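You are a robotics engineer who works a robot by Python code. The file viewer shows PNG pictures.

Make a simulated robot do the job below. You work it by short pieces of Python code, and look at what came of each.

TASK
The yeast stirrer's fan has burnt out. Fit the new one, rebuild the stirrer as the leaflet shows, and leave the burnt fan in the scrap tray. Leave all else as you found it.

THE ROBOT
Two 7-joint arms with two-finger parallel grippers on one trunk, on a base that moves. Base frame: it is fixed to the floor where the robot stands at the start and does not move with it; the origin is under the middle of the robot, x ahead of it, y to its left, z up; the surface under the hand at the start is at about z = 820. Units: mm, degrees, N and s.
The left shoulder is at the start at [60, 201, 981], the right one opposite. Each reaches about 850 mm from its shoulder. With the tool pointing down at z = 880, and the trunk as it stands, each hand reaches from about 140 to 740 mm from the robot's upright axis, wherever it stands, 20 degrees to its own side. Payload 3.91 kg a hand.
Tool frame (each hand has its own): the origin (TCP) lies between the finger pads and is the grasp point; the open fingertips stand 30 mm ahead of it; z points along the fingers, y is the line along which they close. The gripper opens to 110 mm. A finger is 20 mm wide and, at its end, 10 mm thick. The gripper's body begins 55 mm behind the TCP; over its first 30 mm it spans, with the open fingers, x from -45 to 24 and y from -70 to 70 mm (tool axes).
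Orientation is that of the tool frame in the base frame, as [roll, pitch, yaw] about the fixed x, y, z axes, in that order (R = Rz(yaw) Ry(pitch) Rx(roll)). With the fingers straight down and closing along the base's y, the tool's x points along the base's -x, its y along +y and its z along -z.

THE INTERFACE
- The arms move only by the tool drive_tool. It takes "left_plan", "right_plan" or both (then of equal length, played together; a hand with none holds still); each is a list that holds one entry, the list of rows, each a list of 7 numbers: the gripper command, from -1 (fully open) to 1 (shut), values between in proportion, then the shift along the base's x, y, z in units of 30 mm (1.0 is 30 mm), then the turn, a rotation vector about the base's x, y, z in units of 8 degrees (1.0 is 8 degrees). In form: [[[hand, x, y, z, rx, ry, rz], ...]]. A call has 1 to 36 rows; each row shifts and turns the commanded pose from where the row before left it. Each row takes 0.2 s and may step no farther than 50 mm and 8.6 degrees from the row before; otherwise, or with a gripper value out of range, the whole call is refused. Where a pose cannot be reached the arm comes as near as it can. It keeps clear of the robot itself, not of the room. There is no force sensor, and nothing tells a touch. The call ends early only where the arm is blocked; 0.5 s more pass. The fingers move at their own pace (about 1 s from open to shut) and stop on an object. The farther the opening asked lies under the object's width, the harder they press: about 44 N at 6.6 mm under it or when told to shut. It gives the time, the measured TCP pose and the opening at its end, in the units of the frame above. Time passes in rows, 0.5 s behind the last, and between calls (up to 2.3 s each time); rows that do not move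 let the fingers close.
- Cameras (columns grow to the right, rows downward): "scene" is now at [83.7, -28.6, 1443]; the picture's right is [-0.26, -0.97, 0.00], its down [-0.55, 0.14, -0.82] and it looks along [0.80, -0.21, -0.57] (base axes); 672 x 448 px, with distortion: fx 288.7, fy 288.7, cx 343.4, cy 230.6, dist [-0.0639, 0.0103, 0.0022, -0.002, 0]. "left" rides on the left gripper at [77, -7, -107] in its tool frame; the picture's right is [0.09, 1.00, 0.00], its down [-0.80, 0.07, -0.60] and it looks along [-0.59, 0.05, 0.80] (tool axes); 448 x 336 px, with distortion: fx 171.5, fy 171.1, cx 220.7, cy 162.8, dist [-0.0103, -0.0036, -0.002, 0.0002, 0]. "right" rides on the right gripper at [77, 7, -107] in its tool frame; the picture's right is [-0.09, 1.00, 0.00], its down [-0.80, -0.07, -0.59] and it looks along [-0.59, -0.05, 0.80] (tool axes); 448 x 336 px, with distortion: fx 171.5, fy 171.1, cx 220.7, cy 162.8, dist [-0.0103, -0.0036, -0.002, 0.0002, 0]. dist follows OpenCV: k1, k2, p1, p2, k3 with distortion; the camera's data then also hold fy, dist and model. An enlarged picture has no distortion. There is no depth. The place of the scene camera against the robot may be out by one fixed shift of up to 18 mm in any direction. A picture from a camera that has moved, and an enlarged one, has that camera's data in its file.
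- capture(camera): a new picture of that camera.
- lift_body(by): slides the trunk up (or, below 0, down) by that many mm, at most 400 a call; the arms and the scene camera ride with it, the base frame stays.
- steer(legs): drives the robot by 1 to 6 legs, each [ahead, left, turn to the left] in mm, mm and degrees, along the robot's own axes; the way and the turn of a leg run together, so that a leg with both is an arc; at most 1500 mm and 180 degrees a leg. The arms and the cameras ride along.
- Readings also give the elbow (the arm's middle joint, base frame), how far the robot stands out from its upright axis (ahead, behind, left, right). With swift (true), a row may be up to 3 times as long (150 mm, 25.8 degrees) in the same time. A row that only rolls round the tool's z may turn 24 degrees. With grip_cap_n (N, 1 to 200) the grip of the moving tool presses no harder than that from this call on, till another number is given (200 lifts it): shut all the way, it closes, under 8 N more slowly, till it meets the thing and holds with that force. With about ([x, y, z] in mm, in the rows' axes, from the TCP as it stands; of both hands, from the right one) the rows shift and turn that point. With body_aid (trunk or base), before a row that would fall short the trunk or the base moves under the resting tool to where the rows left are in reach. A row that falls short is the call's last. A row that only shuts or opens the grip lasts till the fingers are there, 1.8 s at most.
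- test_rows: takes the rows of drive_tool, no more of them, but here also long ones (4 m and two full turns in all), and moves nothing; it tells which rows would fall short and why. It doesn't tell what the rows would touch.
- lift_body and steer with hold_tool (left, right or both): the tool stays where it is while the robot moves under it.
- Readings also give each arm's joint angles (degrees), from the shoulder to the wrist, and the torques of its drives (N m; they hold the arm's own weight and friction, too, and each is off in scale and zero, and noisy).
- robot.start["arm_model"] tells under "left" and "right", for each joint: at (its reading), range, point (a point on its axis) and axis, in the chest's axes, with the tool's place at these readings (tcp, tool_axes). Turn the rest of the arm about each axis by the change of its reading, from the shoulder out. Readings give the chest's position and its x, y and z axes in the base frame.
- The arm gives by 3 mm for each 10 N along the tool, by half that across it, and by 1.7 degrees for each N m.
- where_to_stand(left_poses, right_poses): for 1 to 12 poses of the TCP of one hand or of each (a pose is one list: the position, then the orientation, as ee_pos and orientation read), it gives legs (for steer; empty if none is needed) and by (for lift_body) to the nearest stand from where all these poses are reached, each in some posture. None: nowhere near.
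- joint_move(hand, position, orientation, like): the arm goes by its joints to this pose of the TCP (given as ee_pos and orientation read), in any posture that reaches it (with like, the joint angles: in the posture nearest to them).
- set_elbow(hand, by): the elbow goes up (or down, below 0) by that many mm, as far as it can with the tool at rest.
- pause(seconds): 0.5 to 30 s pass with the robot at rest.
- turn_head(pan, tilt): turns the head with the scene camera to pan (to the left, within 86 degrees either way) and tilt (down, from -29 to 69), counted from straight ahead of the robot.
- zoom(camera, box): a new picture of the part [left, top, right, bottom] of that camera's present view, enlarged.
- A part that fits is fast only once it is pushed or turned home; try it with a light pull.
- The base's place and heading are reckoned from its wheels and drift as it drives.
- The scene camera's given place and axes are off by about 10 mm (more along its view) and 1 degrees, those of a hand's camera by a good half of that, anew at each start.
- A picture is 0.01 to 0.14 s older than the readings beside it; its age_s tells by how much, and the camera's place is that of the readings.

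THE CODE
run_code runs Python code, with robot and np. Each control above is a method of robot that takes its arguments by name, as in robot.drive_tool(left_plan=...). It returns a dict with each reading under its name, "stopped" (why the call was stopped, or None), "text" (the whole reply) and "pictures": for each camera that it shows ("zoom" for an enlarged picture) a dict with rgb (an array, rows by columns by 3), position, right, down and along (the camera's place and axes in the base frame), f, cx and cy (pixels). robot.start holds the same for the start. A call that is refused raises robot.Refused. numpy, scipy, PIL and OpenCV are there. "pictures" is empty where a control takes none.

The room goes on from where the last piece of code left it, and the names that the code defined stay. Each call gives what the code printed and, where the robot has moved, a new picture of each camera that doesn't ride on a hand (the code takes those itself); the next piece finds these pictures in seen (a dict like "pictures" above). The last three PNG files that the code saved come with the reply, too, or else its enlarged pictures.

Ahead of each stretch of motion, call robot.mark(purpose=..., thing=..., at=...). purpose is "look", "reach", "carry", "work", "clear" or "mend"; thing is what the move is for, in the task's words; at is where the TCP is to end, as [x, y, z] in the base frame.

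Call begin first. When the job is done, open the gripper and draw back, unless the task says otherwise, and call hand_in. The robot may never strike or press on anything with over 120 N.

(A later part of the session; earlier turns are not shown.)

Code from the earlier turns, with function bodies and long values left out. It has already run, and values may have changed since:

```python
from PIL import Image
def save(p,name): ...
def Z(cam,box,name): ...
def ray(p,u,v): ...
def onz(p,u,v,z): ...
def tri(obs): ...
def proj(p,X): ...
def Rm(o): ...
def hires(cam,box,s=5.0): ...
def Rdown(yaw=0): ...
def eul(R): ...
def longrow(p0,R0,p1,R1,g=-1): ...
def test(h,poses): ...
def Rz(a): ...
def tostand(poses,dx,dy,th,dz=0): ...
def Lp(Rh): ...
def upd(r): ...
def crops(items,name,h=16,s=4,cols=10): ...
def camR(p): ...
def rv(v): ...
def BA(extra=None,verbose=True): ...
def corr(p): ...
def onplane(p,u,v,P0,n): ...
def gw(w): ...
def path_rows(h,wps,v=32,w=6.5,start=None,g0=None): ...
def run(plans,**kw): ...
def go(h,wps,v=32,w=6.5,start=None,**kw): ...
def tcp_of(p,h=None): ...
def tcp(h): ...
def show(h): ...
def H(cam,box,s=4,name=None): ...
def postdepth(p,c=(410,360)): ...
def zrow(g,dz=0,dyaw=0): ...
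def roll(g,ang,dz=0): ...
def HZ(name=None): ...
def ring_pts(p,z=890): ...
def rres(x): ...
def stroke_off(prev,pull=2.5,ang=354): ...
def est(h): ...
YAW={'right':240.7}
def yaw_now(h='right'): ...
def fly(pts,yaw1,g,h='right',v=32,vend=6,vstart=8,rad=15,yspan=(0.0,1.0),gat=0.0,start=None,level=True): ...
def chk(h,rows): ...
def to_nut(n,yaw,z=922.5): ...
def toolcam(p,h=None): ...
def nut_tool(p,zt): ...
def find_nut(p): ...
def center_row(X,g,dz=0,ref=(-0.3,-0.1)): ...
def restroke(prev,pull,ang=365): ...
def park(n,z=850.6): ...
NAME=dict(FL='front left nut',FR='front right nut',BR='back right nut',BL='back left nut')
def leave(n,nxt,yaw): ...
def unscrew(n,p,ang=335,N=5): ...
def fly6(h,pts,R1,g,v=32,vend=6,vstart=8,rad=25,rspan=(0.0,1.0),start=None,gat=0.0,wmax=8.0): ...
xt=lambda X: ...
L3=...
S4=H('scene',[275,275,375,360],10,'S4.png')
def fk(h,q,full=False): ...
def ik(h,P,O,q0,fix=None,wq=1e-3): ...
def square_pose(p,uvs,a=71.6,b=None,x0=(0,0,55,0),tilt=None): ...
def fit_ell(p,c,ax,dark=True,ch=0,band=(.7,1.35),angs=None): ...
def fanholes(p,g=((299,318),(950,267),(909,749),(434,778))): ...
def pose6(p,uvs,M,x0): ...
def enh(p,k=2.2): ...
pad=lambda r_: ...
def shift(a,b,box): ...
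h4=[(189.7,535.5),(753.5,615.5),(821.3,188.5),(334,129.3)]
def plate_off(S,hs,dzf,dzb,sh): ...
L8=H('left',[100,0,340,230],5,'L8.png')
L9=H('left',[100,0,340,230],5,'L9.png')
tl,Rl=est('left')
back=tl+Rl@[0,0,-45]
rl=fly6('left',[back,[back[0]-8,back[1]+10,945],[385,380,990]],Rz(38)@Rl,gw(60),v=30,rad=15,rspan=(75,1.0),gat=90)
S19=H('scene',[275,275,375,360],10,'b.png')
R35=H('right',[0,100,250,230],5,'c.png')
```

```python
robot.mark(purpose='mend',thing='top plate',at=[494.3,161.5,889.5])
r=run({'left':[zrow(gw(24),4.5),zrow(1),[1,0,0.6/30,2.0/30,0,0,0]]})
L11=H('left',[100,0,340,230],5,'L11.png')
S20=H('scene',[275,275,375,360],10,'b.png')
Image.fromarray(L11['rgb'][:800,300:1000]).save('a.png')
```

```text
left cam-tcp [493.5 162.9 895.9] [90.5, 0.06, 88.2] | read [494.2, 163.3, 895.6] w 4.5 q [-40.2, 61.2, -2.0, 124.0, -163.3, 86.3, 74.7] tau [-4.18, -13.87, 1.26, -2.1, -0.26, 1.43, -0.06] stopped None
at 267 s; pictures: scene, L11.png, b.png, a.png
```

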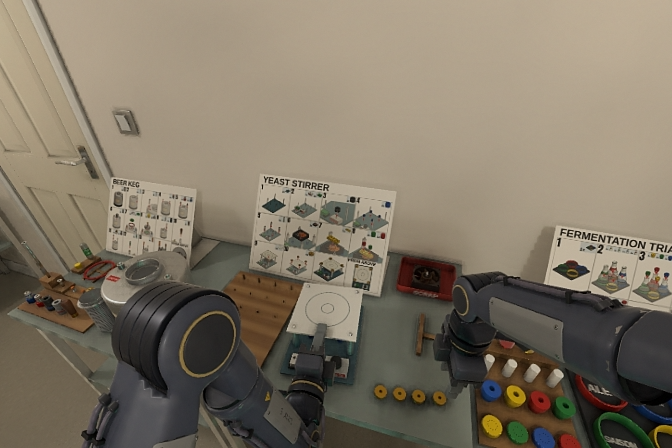

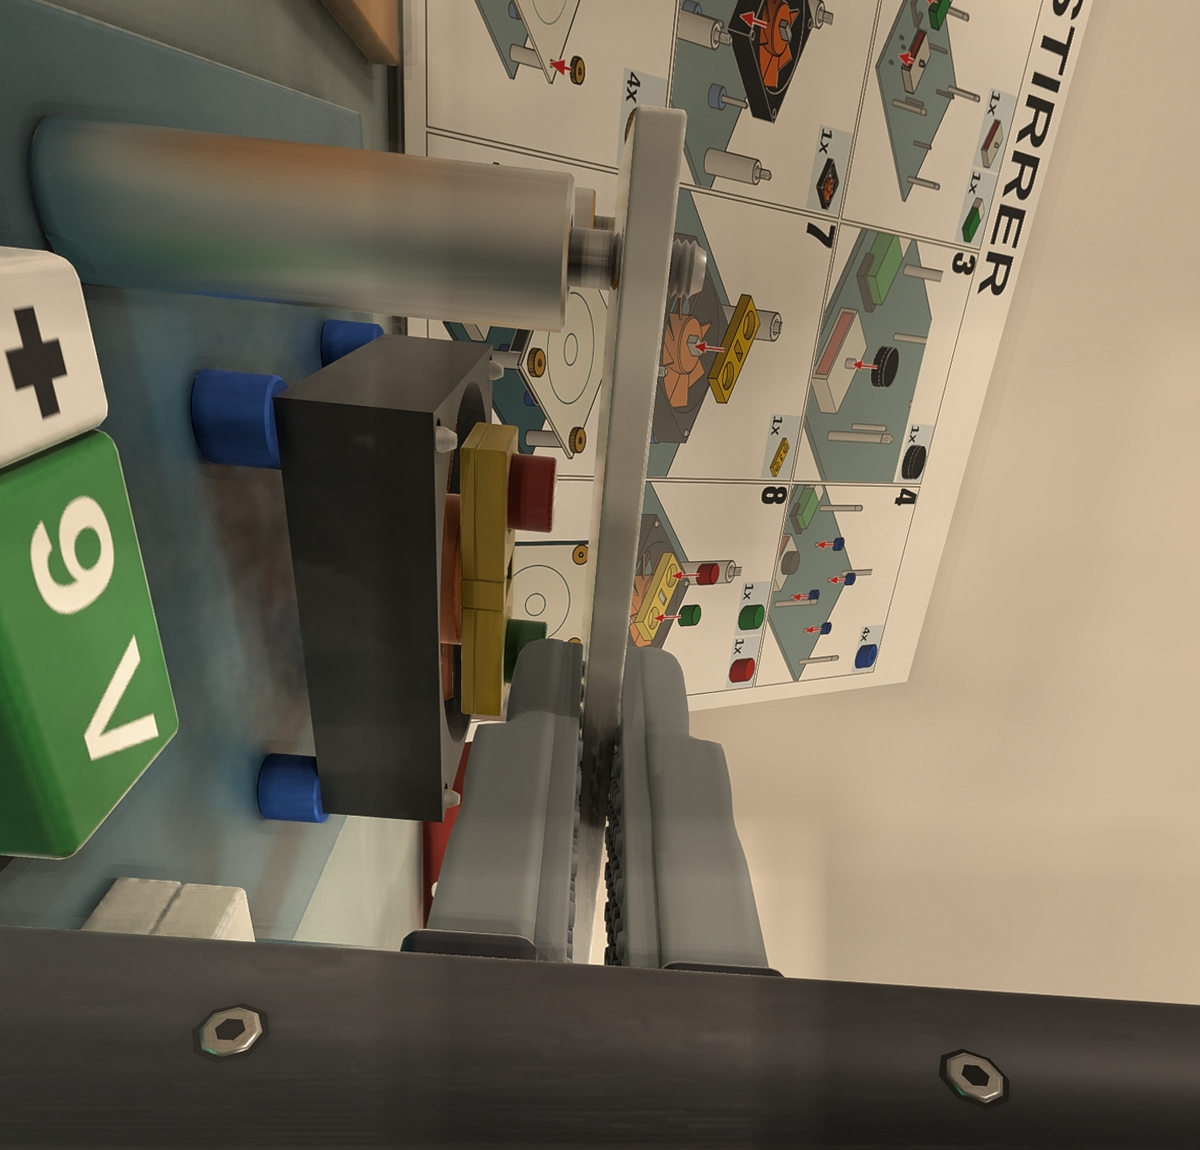

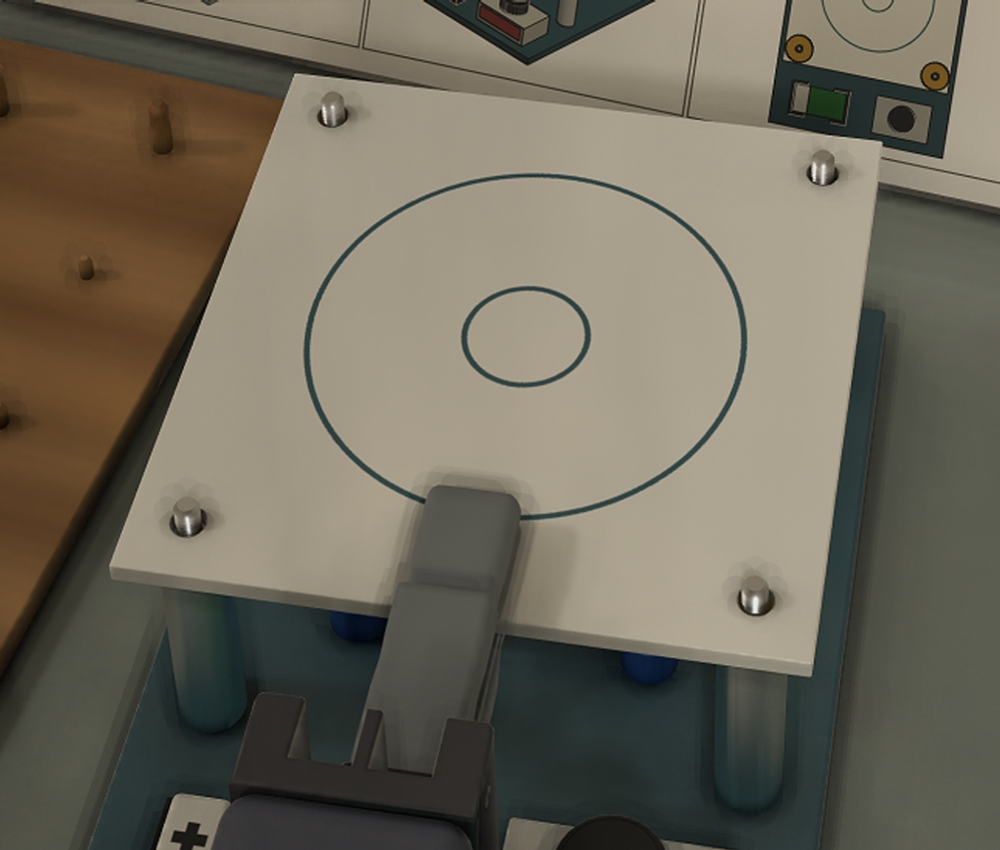

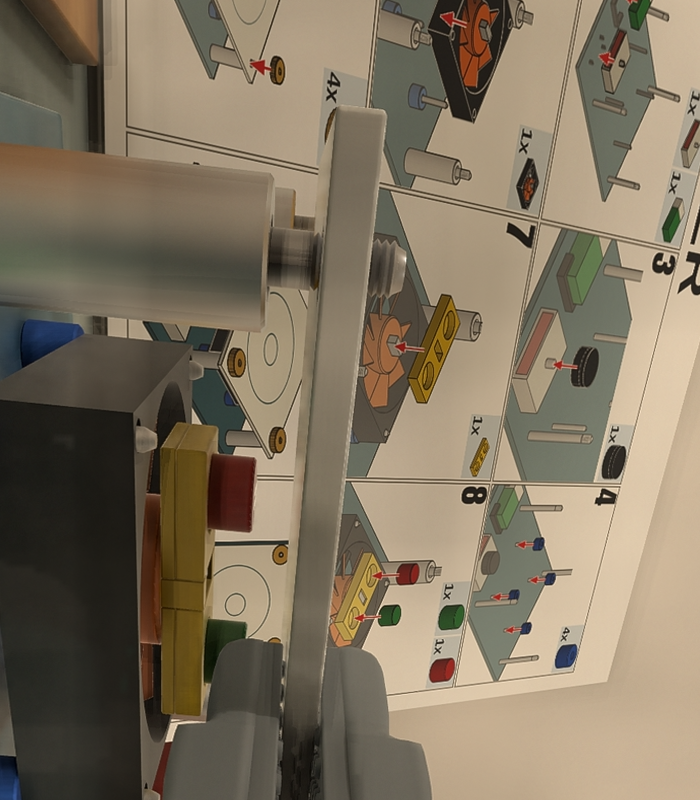

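```python
crops([('seat',S4,u) for u in h4]+[('now',S20,u) for u in [(187.5,521),(755.5,600),(822.5,173),(332,115)]]+[('hung',S19,u) for u in [(191,524),(757,603),(824,186),(336,127)]],'a.png',h=26,s=6,cols=4)
sh=shift(S4,S20,(895,20,990,170)).astype(float);print(sh)
plate_off(S20,[(187.5,521),(755.5,600),(822.5,173),(332,115)],5.2,4.4,sh)
```

```text
[ 0.2 -2.5]
[-0.69, -0.11, -0.37, -0.32, 0.34, -0.08, -0.11, 0.28]
at 267 s; pictures: a.png
```

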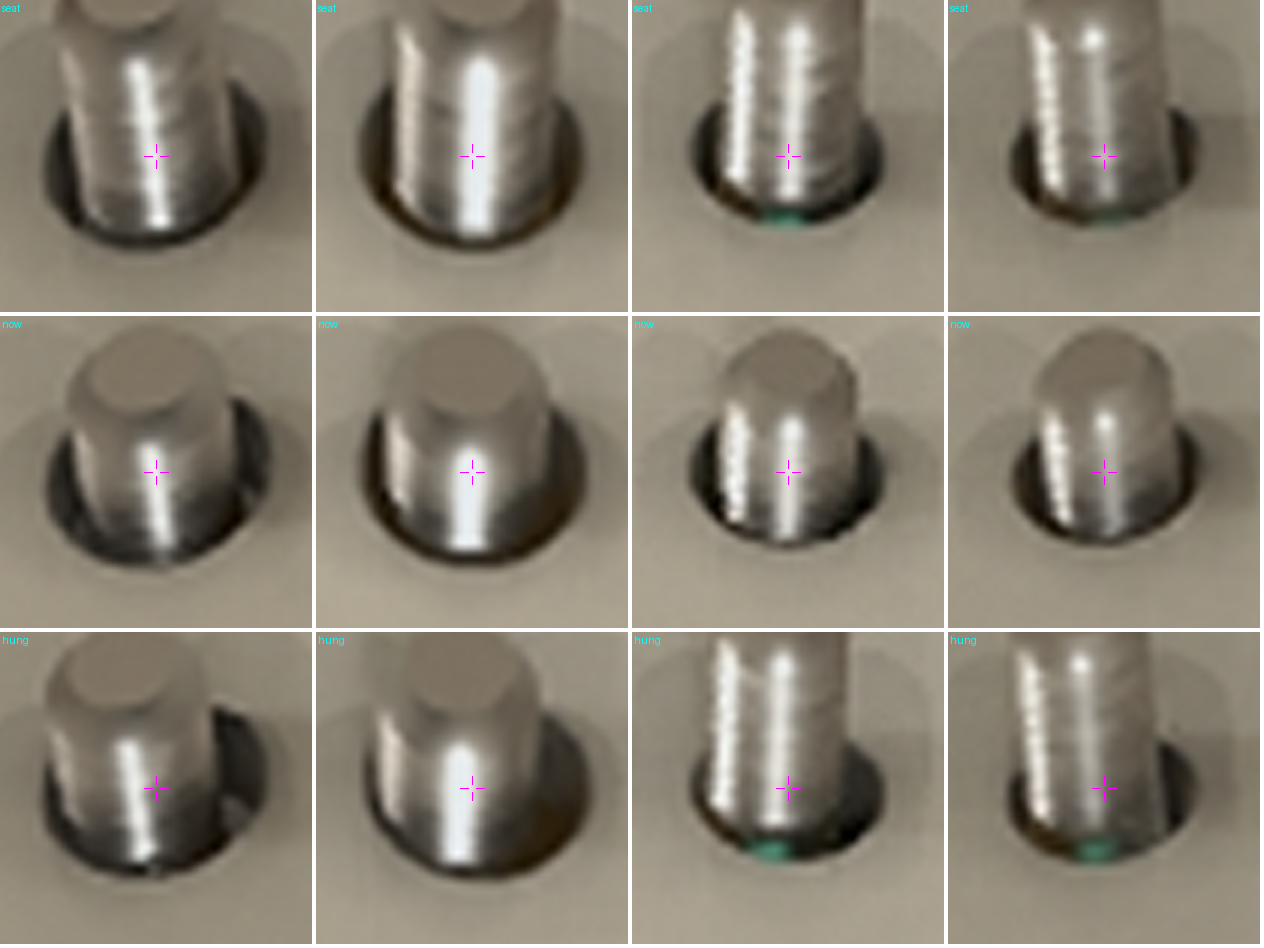

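```python
r=run({'left':[[1,0.1/30,0.15/30,-2/30,0,-0.2/8,0],zrow(1,-2.2),zrow(1,-2.2)]})
L12=H('left',[100,0,340,230],5,'L12.png')
S21=H('scene',[275,275,375,360],10,'b.png')
Image.fromarray(L12['rgb'][:800,300:1000]).save('a.png')
```

```text
left cam-tcp [492.5 161.5 894.2] [89.19, 0.04, 88.1] | read [495.0, 161.8, 895.6] w 4.5 q [-40.1, 62.6, -2.2, 123.5, -163.9, 88.2, 75.2] tau [-1.77, -8.05, -0.01, 0.09, 0.34, -1.13, 0.03] stopped None
at 267 s; pictures: scene, L12.png, b.png, a.png
```

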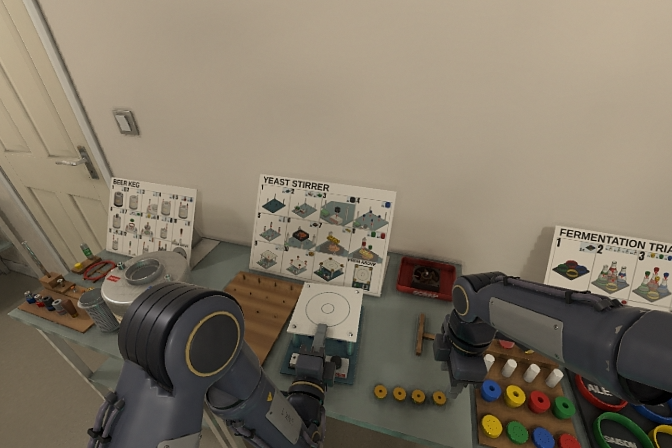

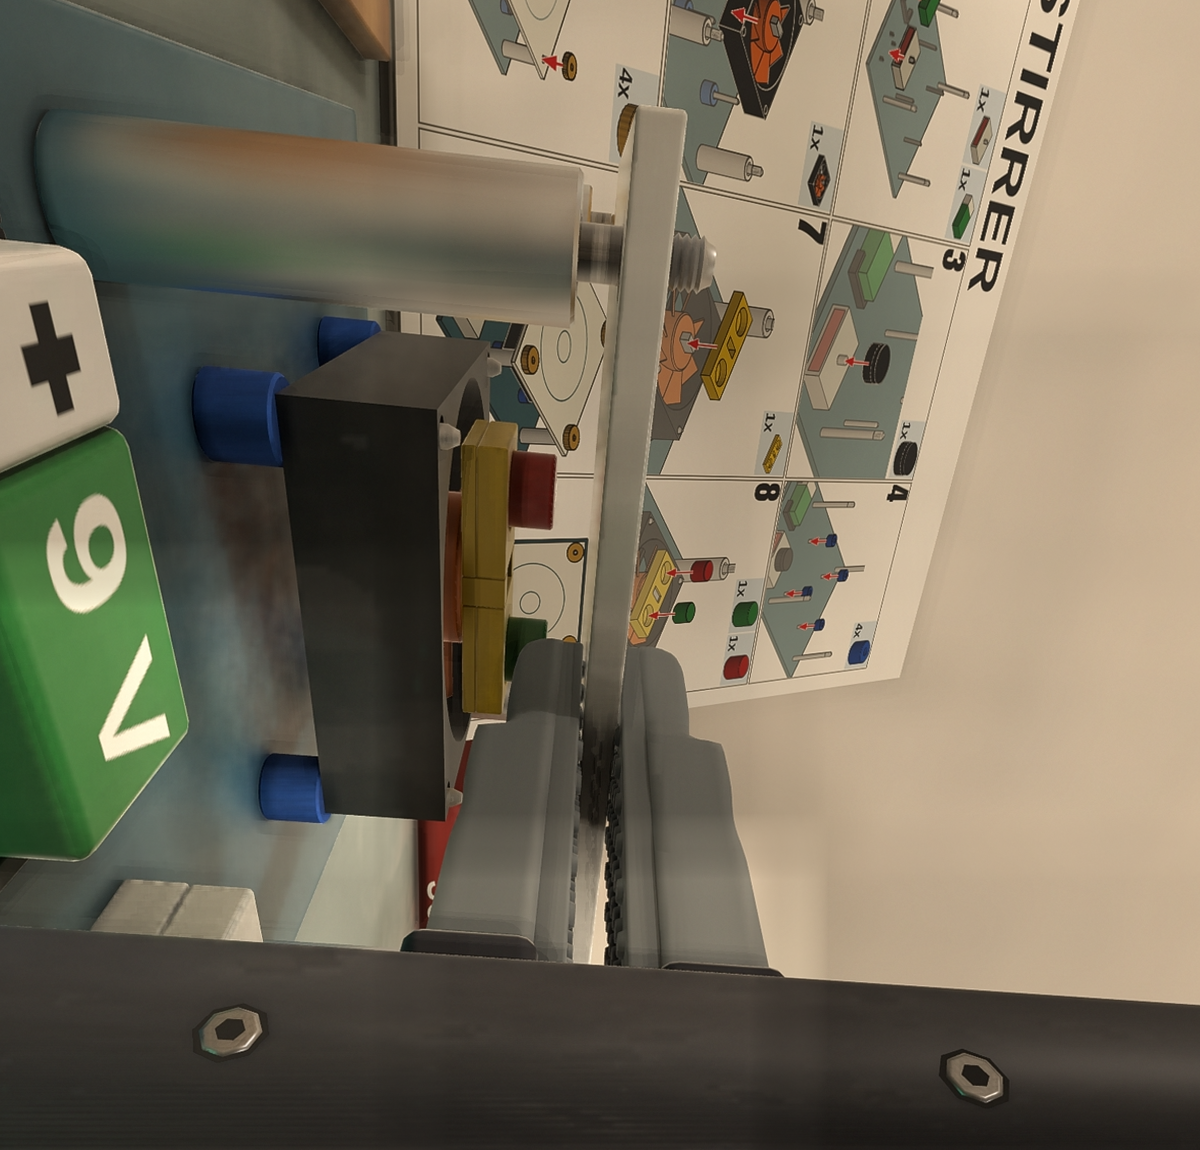

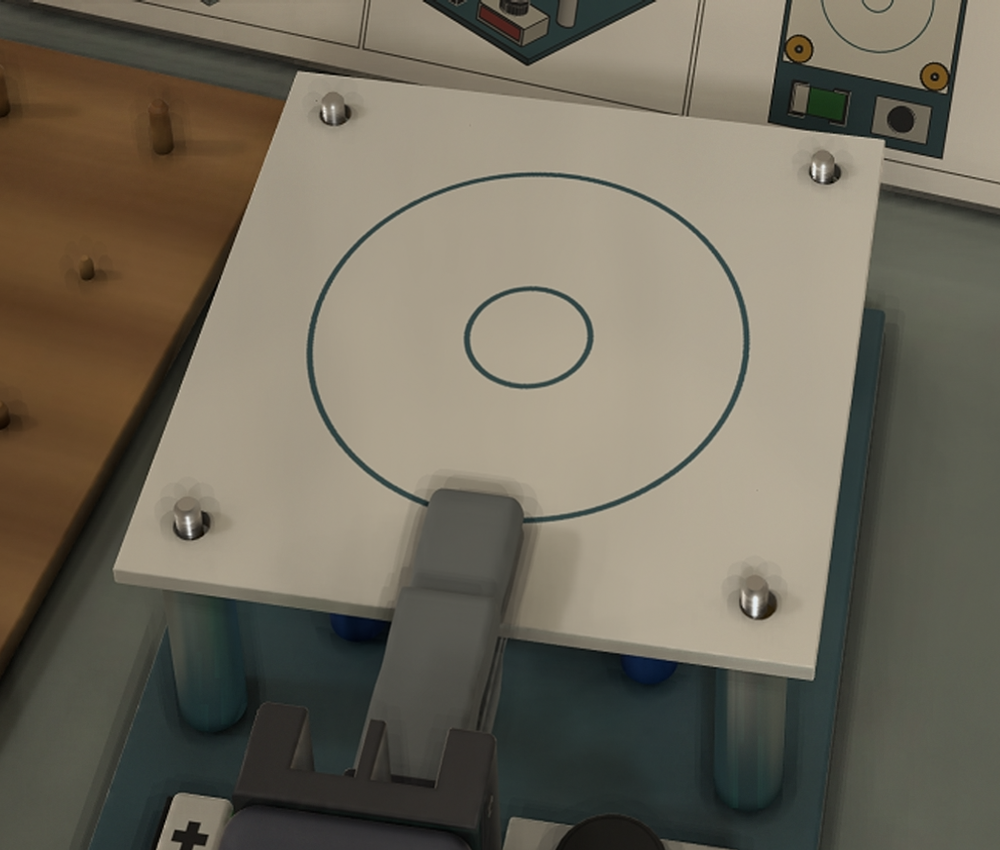

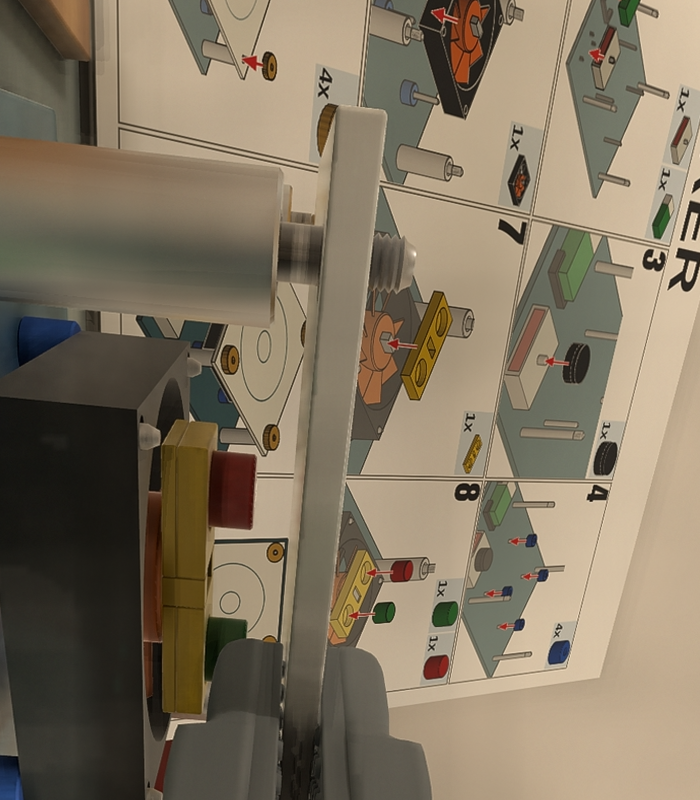

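```python
r=run({'left':[[1,0,0.3/30,2.3/30,0,0,0],[1,0,0.4/30,0,0,0,0],[1,0,0.4/30,0,0,0,0]]})
L13=H('left',[100,0,340,230],5,'L13.png')
S22=H('scene',[275,275,375,360],10,'b.png')
Image.fromarray(L13['rgb'][:800,300:1000]).save('a.png')
```

```text
left cam-tcp [492.9 163.6 891.4] [90.17, 0.01, 88.09] | read [495.4, 164.0, 892.4] w 4.5 q [-39.9, 62.1, -2.2, 123.8, -163.9, 87.2, 75.1] tau [-4.52, -13.98, 1.28, -2.24, -0.2, 1.42, -0.07] stopped None
at 268 s; pictures: scene, L13.png, b.png, a.png
```

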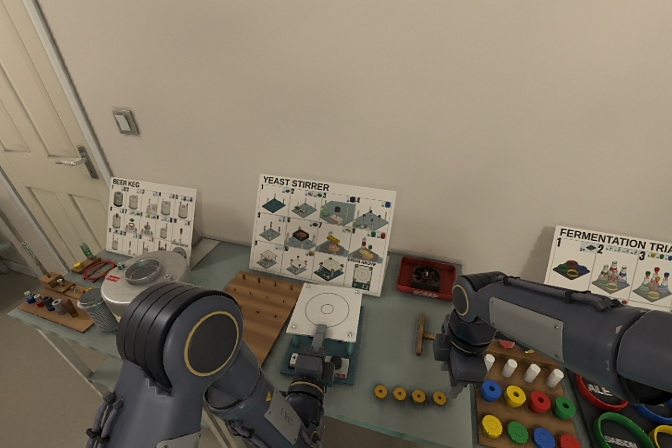

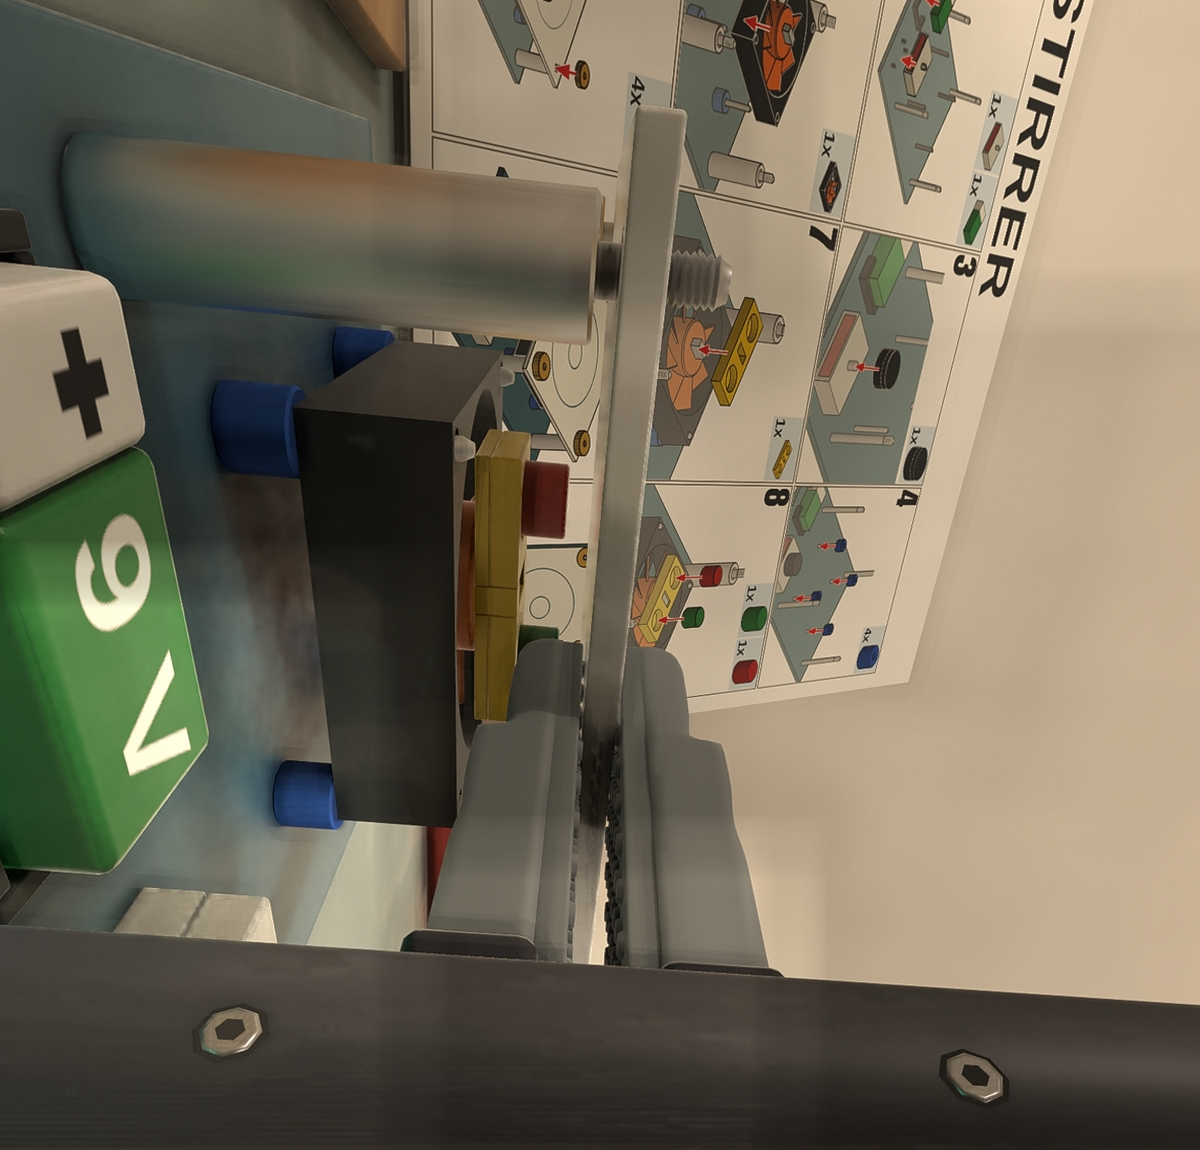

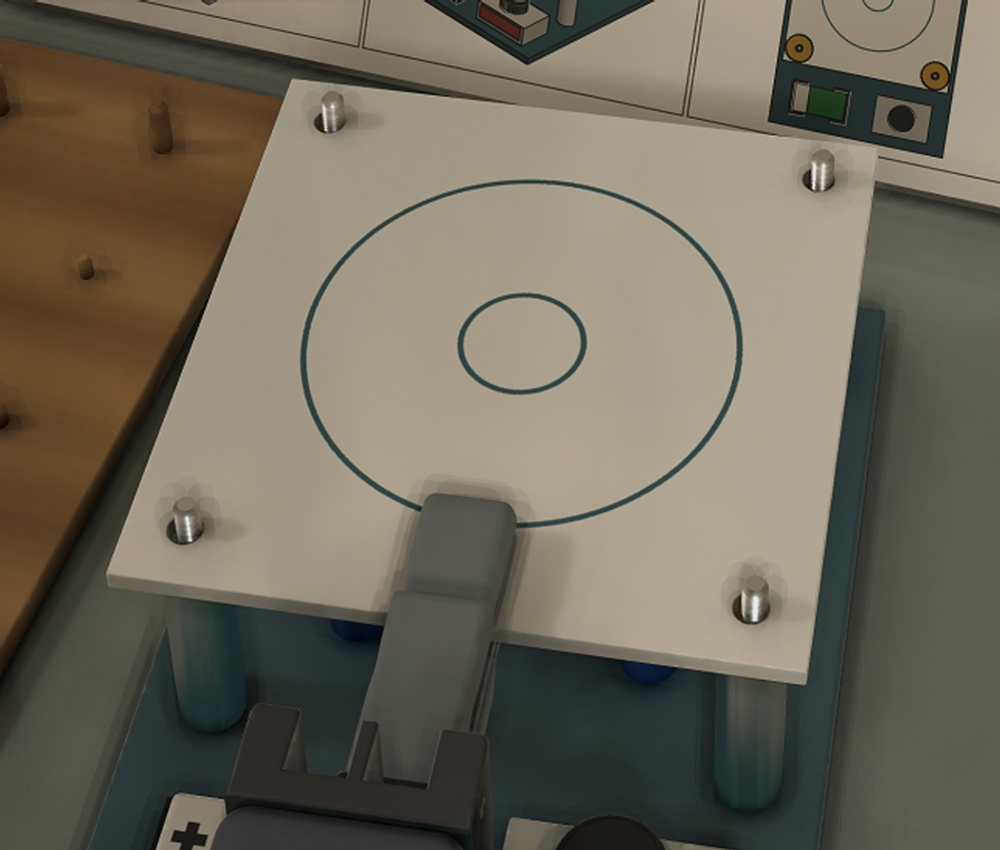

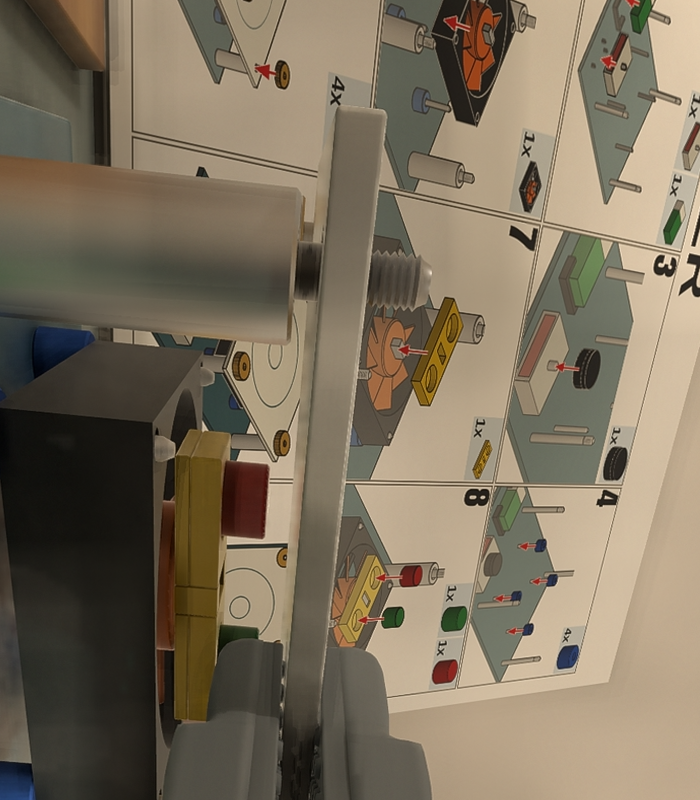

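```python
r=run({'left':[[1,0.1/30,-0.25/30,-1.7/30,0,0,0],zrow(1,-1.5),zrow(1,0),zrow(gw(24))]})
L14=H('left',[100,0,340,230],5,'L14.png')
S23=H('scene',[275,275,375,360],10,'b.png')
Image.fromarray(np.hstack([L3['rgb'][:800,100:900],L14['rgb'][100:900,100:900]])).save('a.png')
```

```text
left cam-tcp [494.3 163.5 889.8] [89.99, -0.11, 88.19] | read [495.8, 162.2, 889.7] w 23.7 q [-40.8, 62.9, -3.2, 123.5, -163.6, 87.4, 76.1] tau [-3.75, -13.2, 0.84, -1.84, -0.24, 1.06, -0.03] stopped None
at 270 s; pictures: scene, L14.png, b.png, a.png
```

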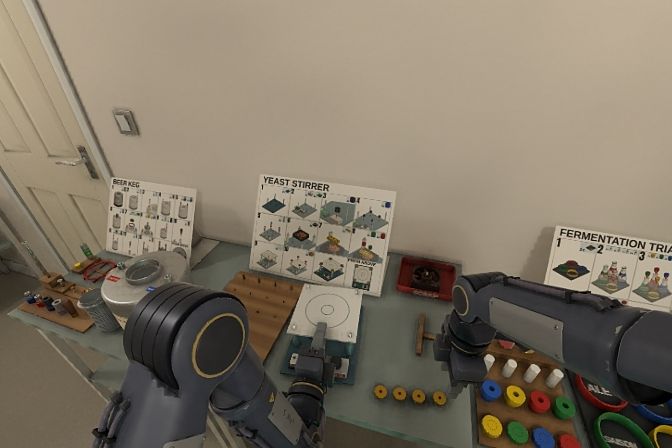

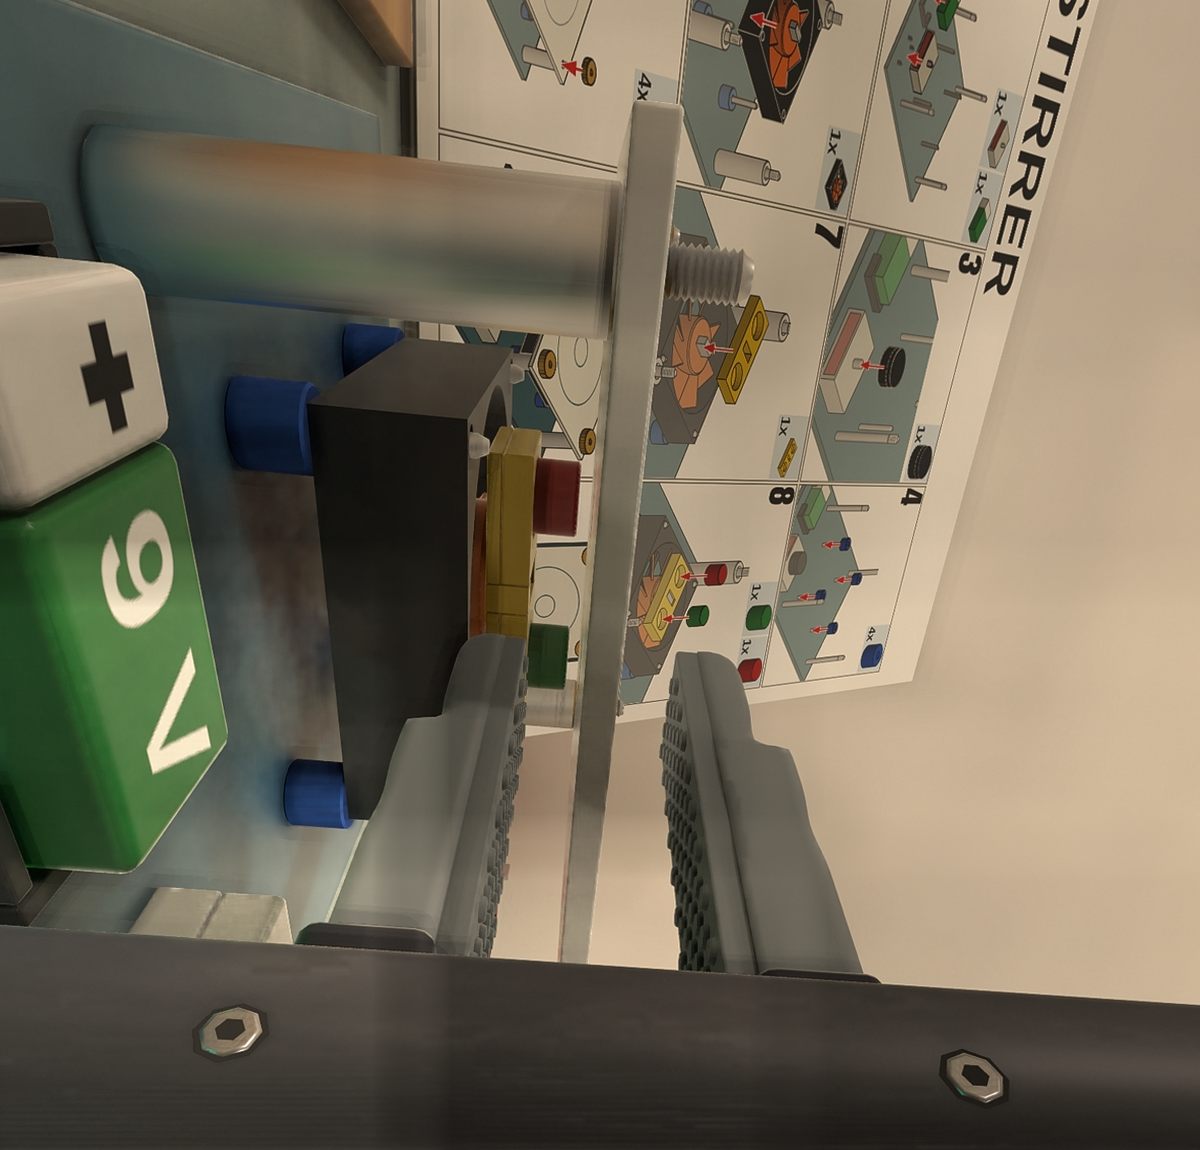

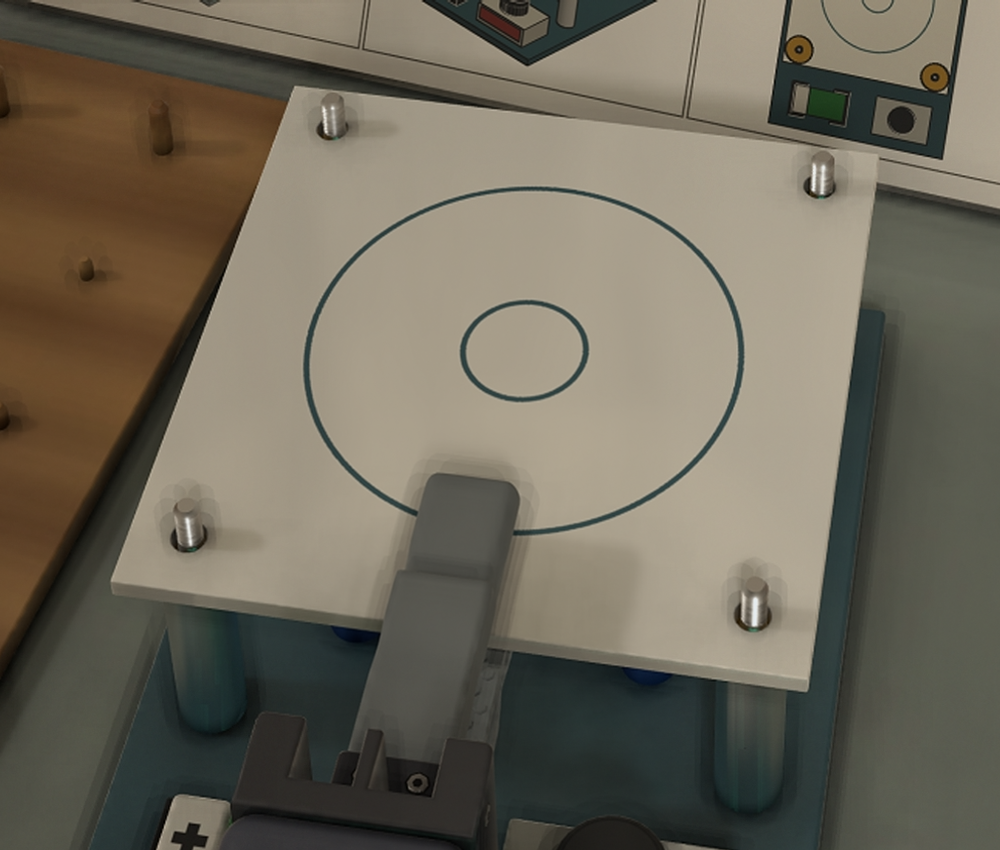

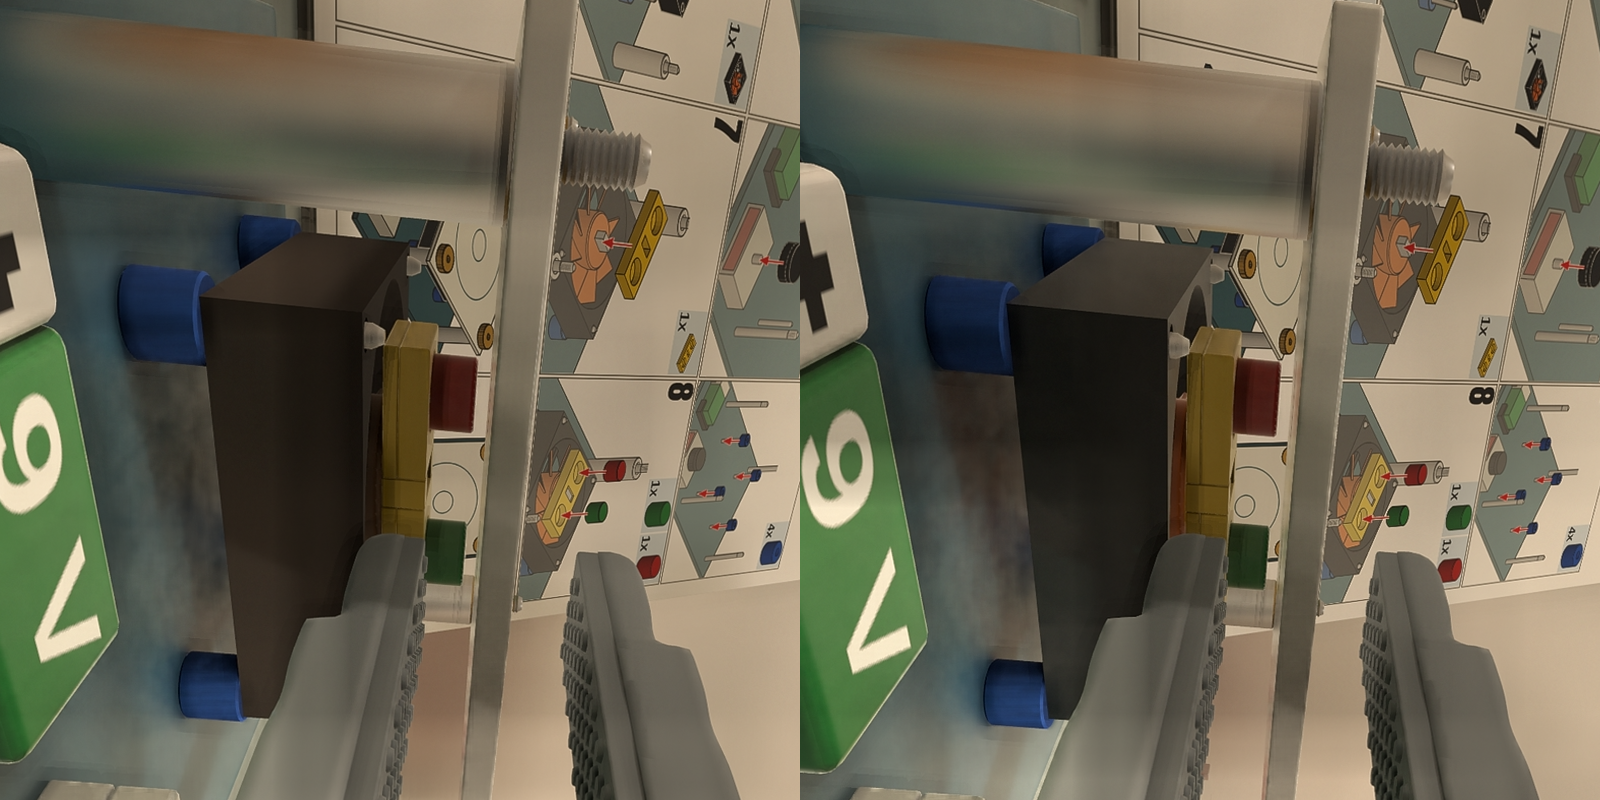

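```python
t_,Rt=est('right');Xn=t_+Rt@onz(toolcam(R35),1086.5,79,t_[2]-830.8);print(Xn)
tgt=np.array([(Xn[0]+424.6)/2,(Xn[1]-98.6)/2,850.6])
YAW['right']=90.
rr=fly([[tgt[0],tgt[1],890],tgt],90,gw(40),v=20,vend=4)
tl,Rl=est('left');back=tl+Rl@[0,0,-45]
rl=fly6('left',[back,[back[0]-8,back[1]+10,945],[385,380,990]],Rz(38)@Rl,gw(60),v=30,rad=15,rspan=(75,1.0),gat=90)
n=max(len(rr),len(rl));t=robot.test_rows(left_plan=[pad(rl)],right_plan=[pad(rr)])['text'];print(t)
if 'every row' in t:
    robot.mark(purpose='reach',thing='first nut',at=[float(x) for x in tgt])
    r=run({'left':rl,'right':rr})
    p=HZ('a.png');X=nut_tool(p,est('right')[0][2]-830.8)
    S24=H('scene',[275,275,375,360],10,'b.png')
```

```text
[424.2 -97.2 830.8]
every row is in reach
left cam-tcp [384.9 378.8 989.5] [90.0, -0.2, 125.81] | read [385.5, 378.6, 990.5] w 59.6 q [-33.2, 32.1, -6.0, 143.8, -138.6, 89.6, 70.0] tau [-2.85, -7.09, 0.69, -2.62, -0.25, 1.09, 0.0] stopped None
right cam-tcp [425.5 -95.8 851.2] [179.93, 0.06, -90.25] | read [426.4, -96.9, 850.5] w 40.4 q [65.2, 9.9, 52.7, 131.2, -40.2, 45.3, -51.8] tau [-2.36, -7.93, 2.68, -4.35, -0.05, -0.07, 0.07] stopped None
hole px [233.2 165.7] score 0.98 tool [0.03, 1.3, 20.04]
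at 273 s; pictures: scene, a.png, b.png
```

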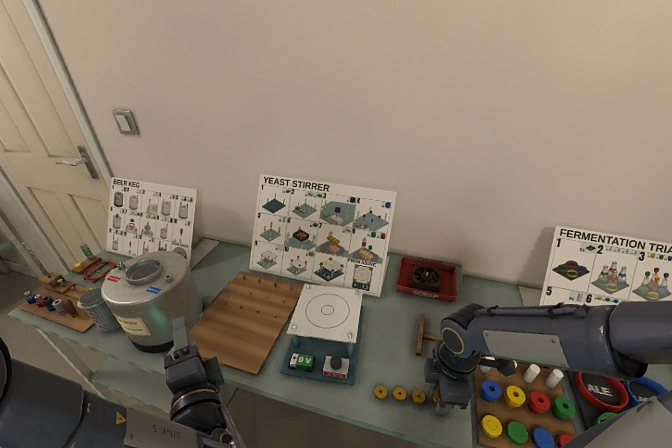

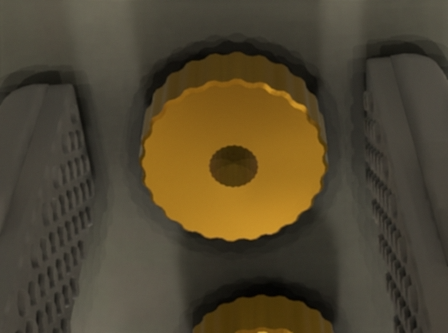

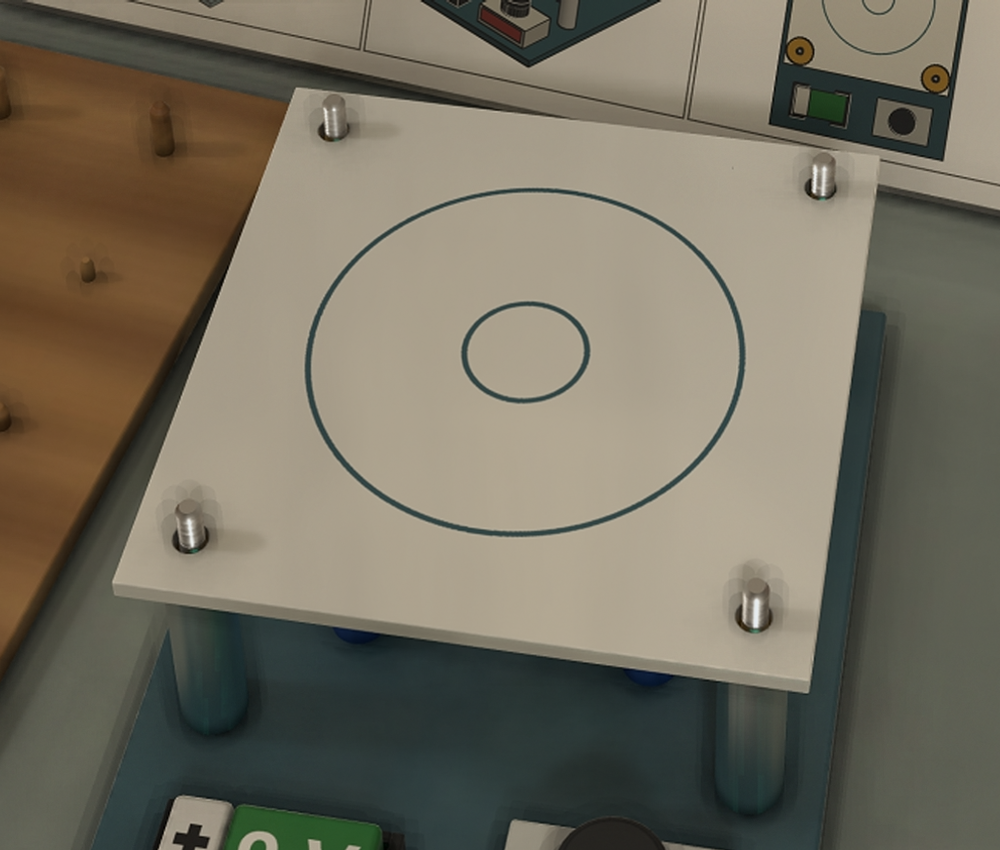

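```python
POST={'FL':np.array([516.0,225.2]),'FR':np.array([511.6,97.0]),'BR':np.array([638.9,91.9]),'BL':np.array([643.7,220.1])}
YS={'FL':238.,'FR':225.,'BR':215.,'BL':225.}
def bring(n):
    robot.mark(purpose='carry',thing=NAME[n],at=[*POST[n],927.5])
    z1=est('right')[0][2]
    run({'right':[zrow(1)]},grip_cap_n=30);p0=est('right')[0];zt=(p0[2]+z1)/2-830.8
    X=nut_tool(HZ(),zt);off=Rdown(YS[n])@[X[0],X[1],0]
    x,y=POST[n]-off[:2];z=901.3+3.5+12+zt
    mid=[p0[0]+.35*(x-p0[0]),p0[1]+.35*(y-p0[1]),958]
    rows=fly([[p0[0],p0[1],895],mid,[x,y,960],[x,y,z]],YS[n],1,yspan=(20,-18),vend=4)
    if chk('right',rows):
        r=run({'right':rows});print([l for l in r['text'].split('\n') if 'allow' in l])
    return zt
zt=bring('FR')
Rh=H('right',[60,20,400,215],5,'a.png')
Sh=H('scene',[275,275,375,360],10,'b.png')
```

```text
right cam-tcp [426.7 -98.2 852.8] [179.78, 0.05, -89.59] | read [426.8, -97.0, 851.0] w 23.1 q [65.2, 10.1, 52.7, 130.9, -40.1, 45.7, -52.4] tau [-1.39, -7.94, 2.29, -3.8, 0.01, -0.12, -0.02] stopped None
hole px [223.7 169.7] score 0.98 tool [-0.83, -0.11, 20.58]
20 rows: every row is in reach
right cam-tcp [510.7  98.1 937.3] [179.94, -0.12, 44.85] | read [511.1, 97.9, 937.9] w 23.1 q [30.4, 41.5, 66.6, 98.8, -54.6, 83.2, -152.1] tau [-4.92, -12.9, 5.6, -4.63, 0.03, -0.12, 0.1] stopped None
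["right joints allow a turn about the tool's z of: [350.0, -30.0]"]
at 279 s; pictures: scene, a.png, b.png
```

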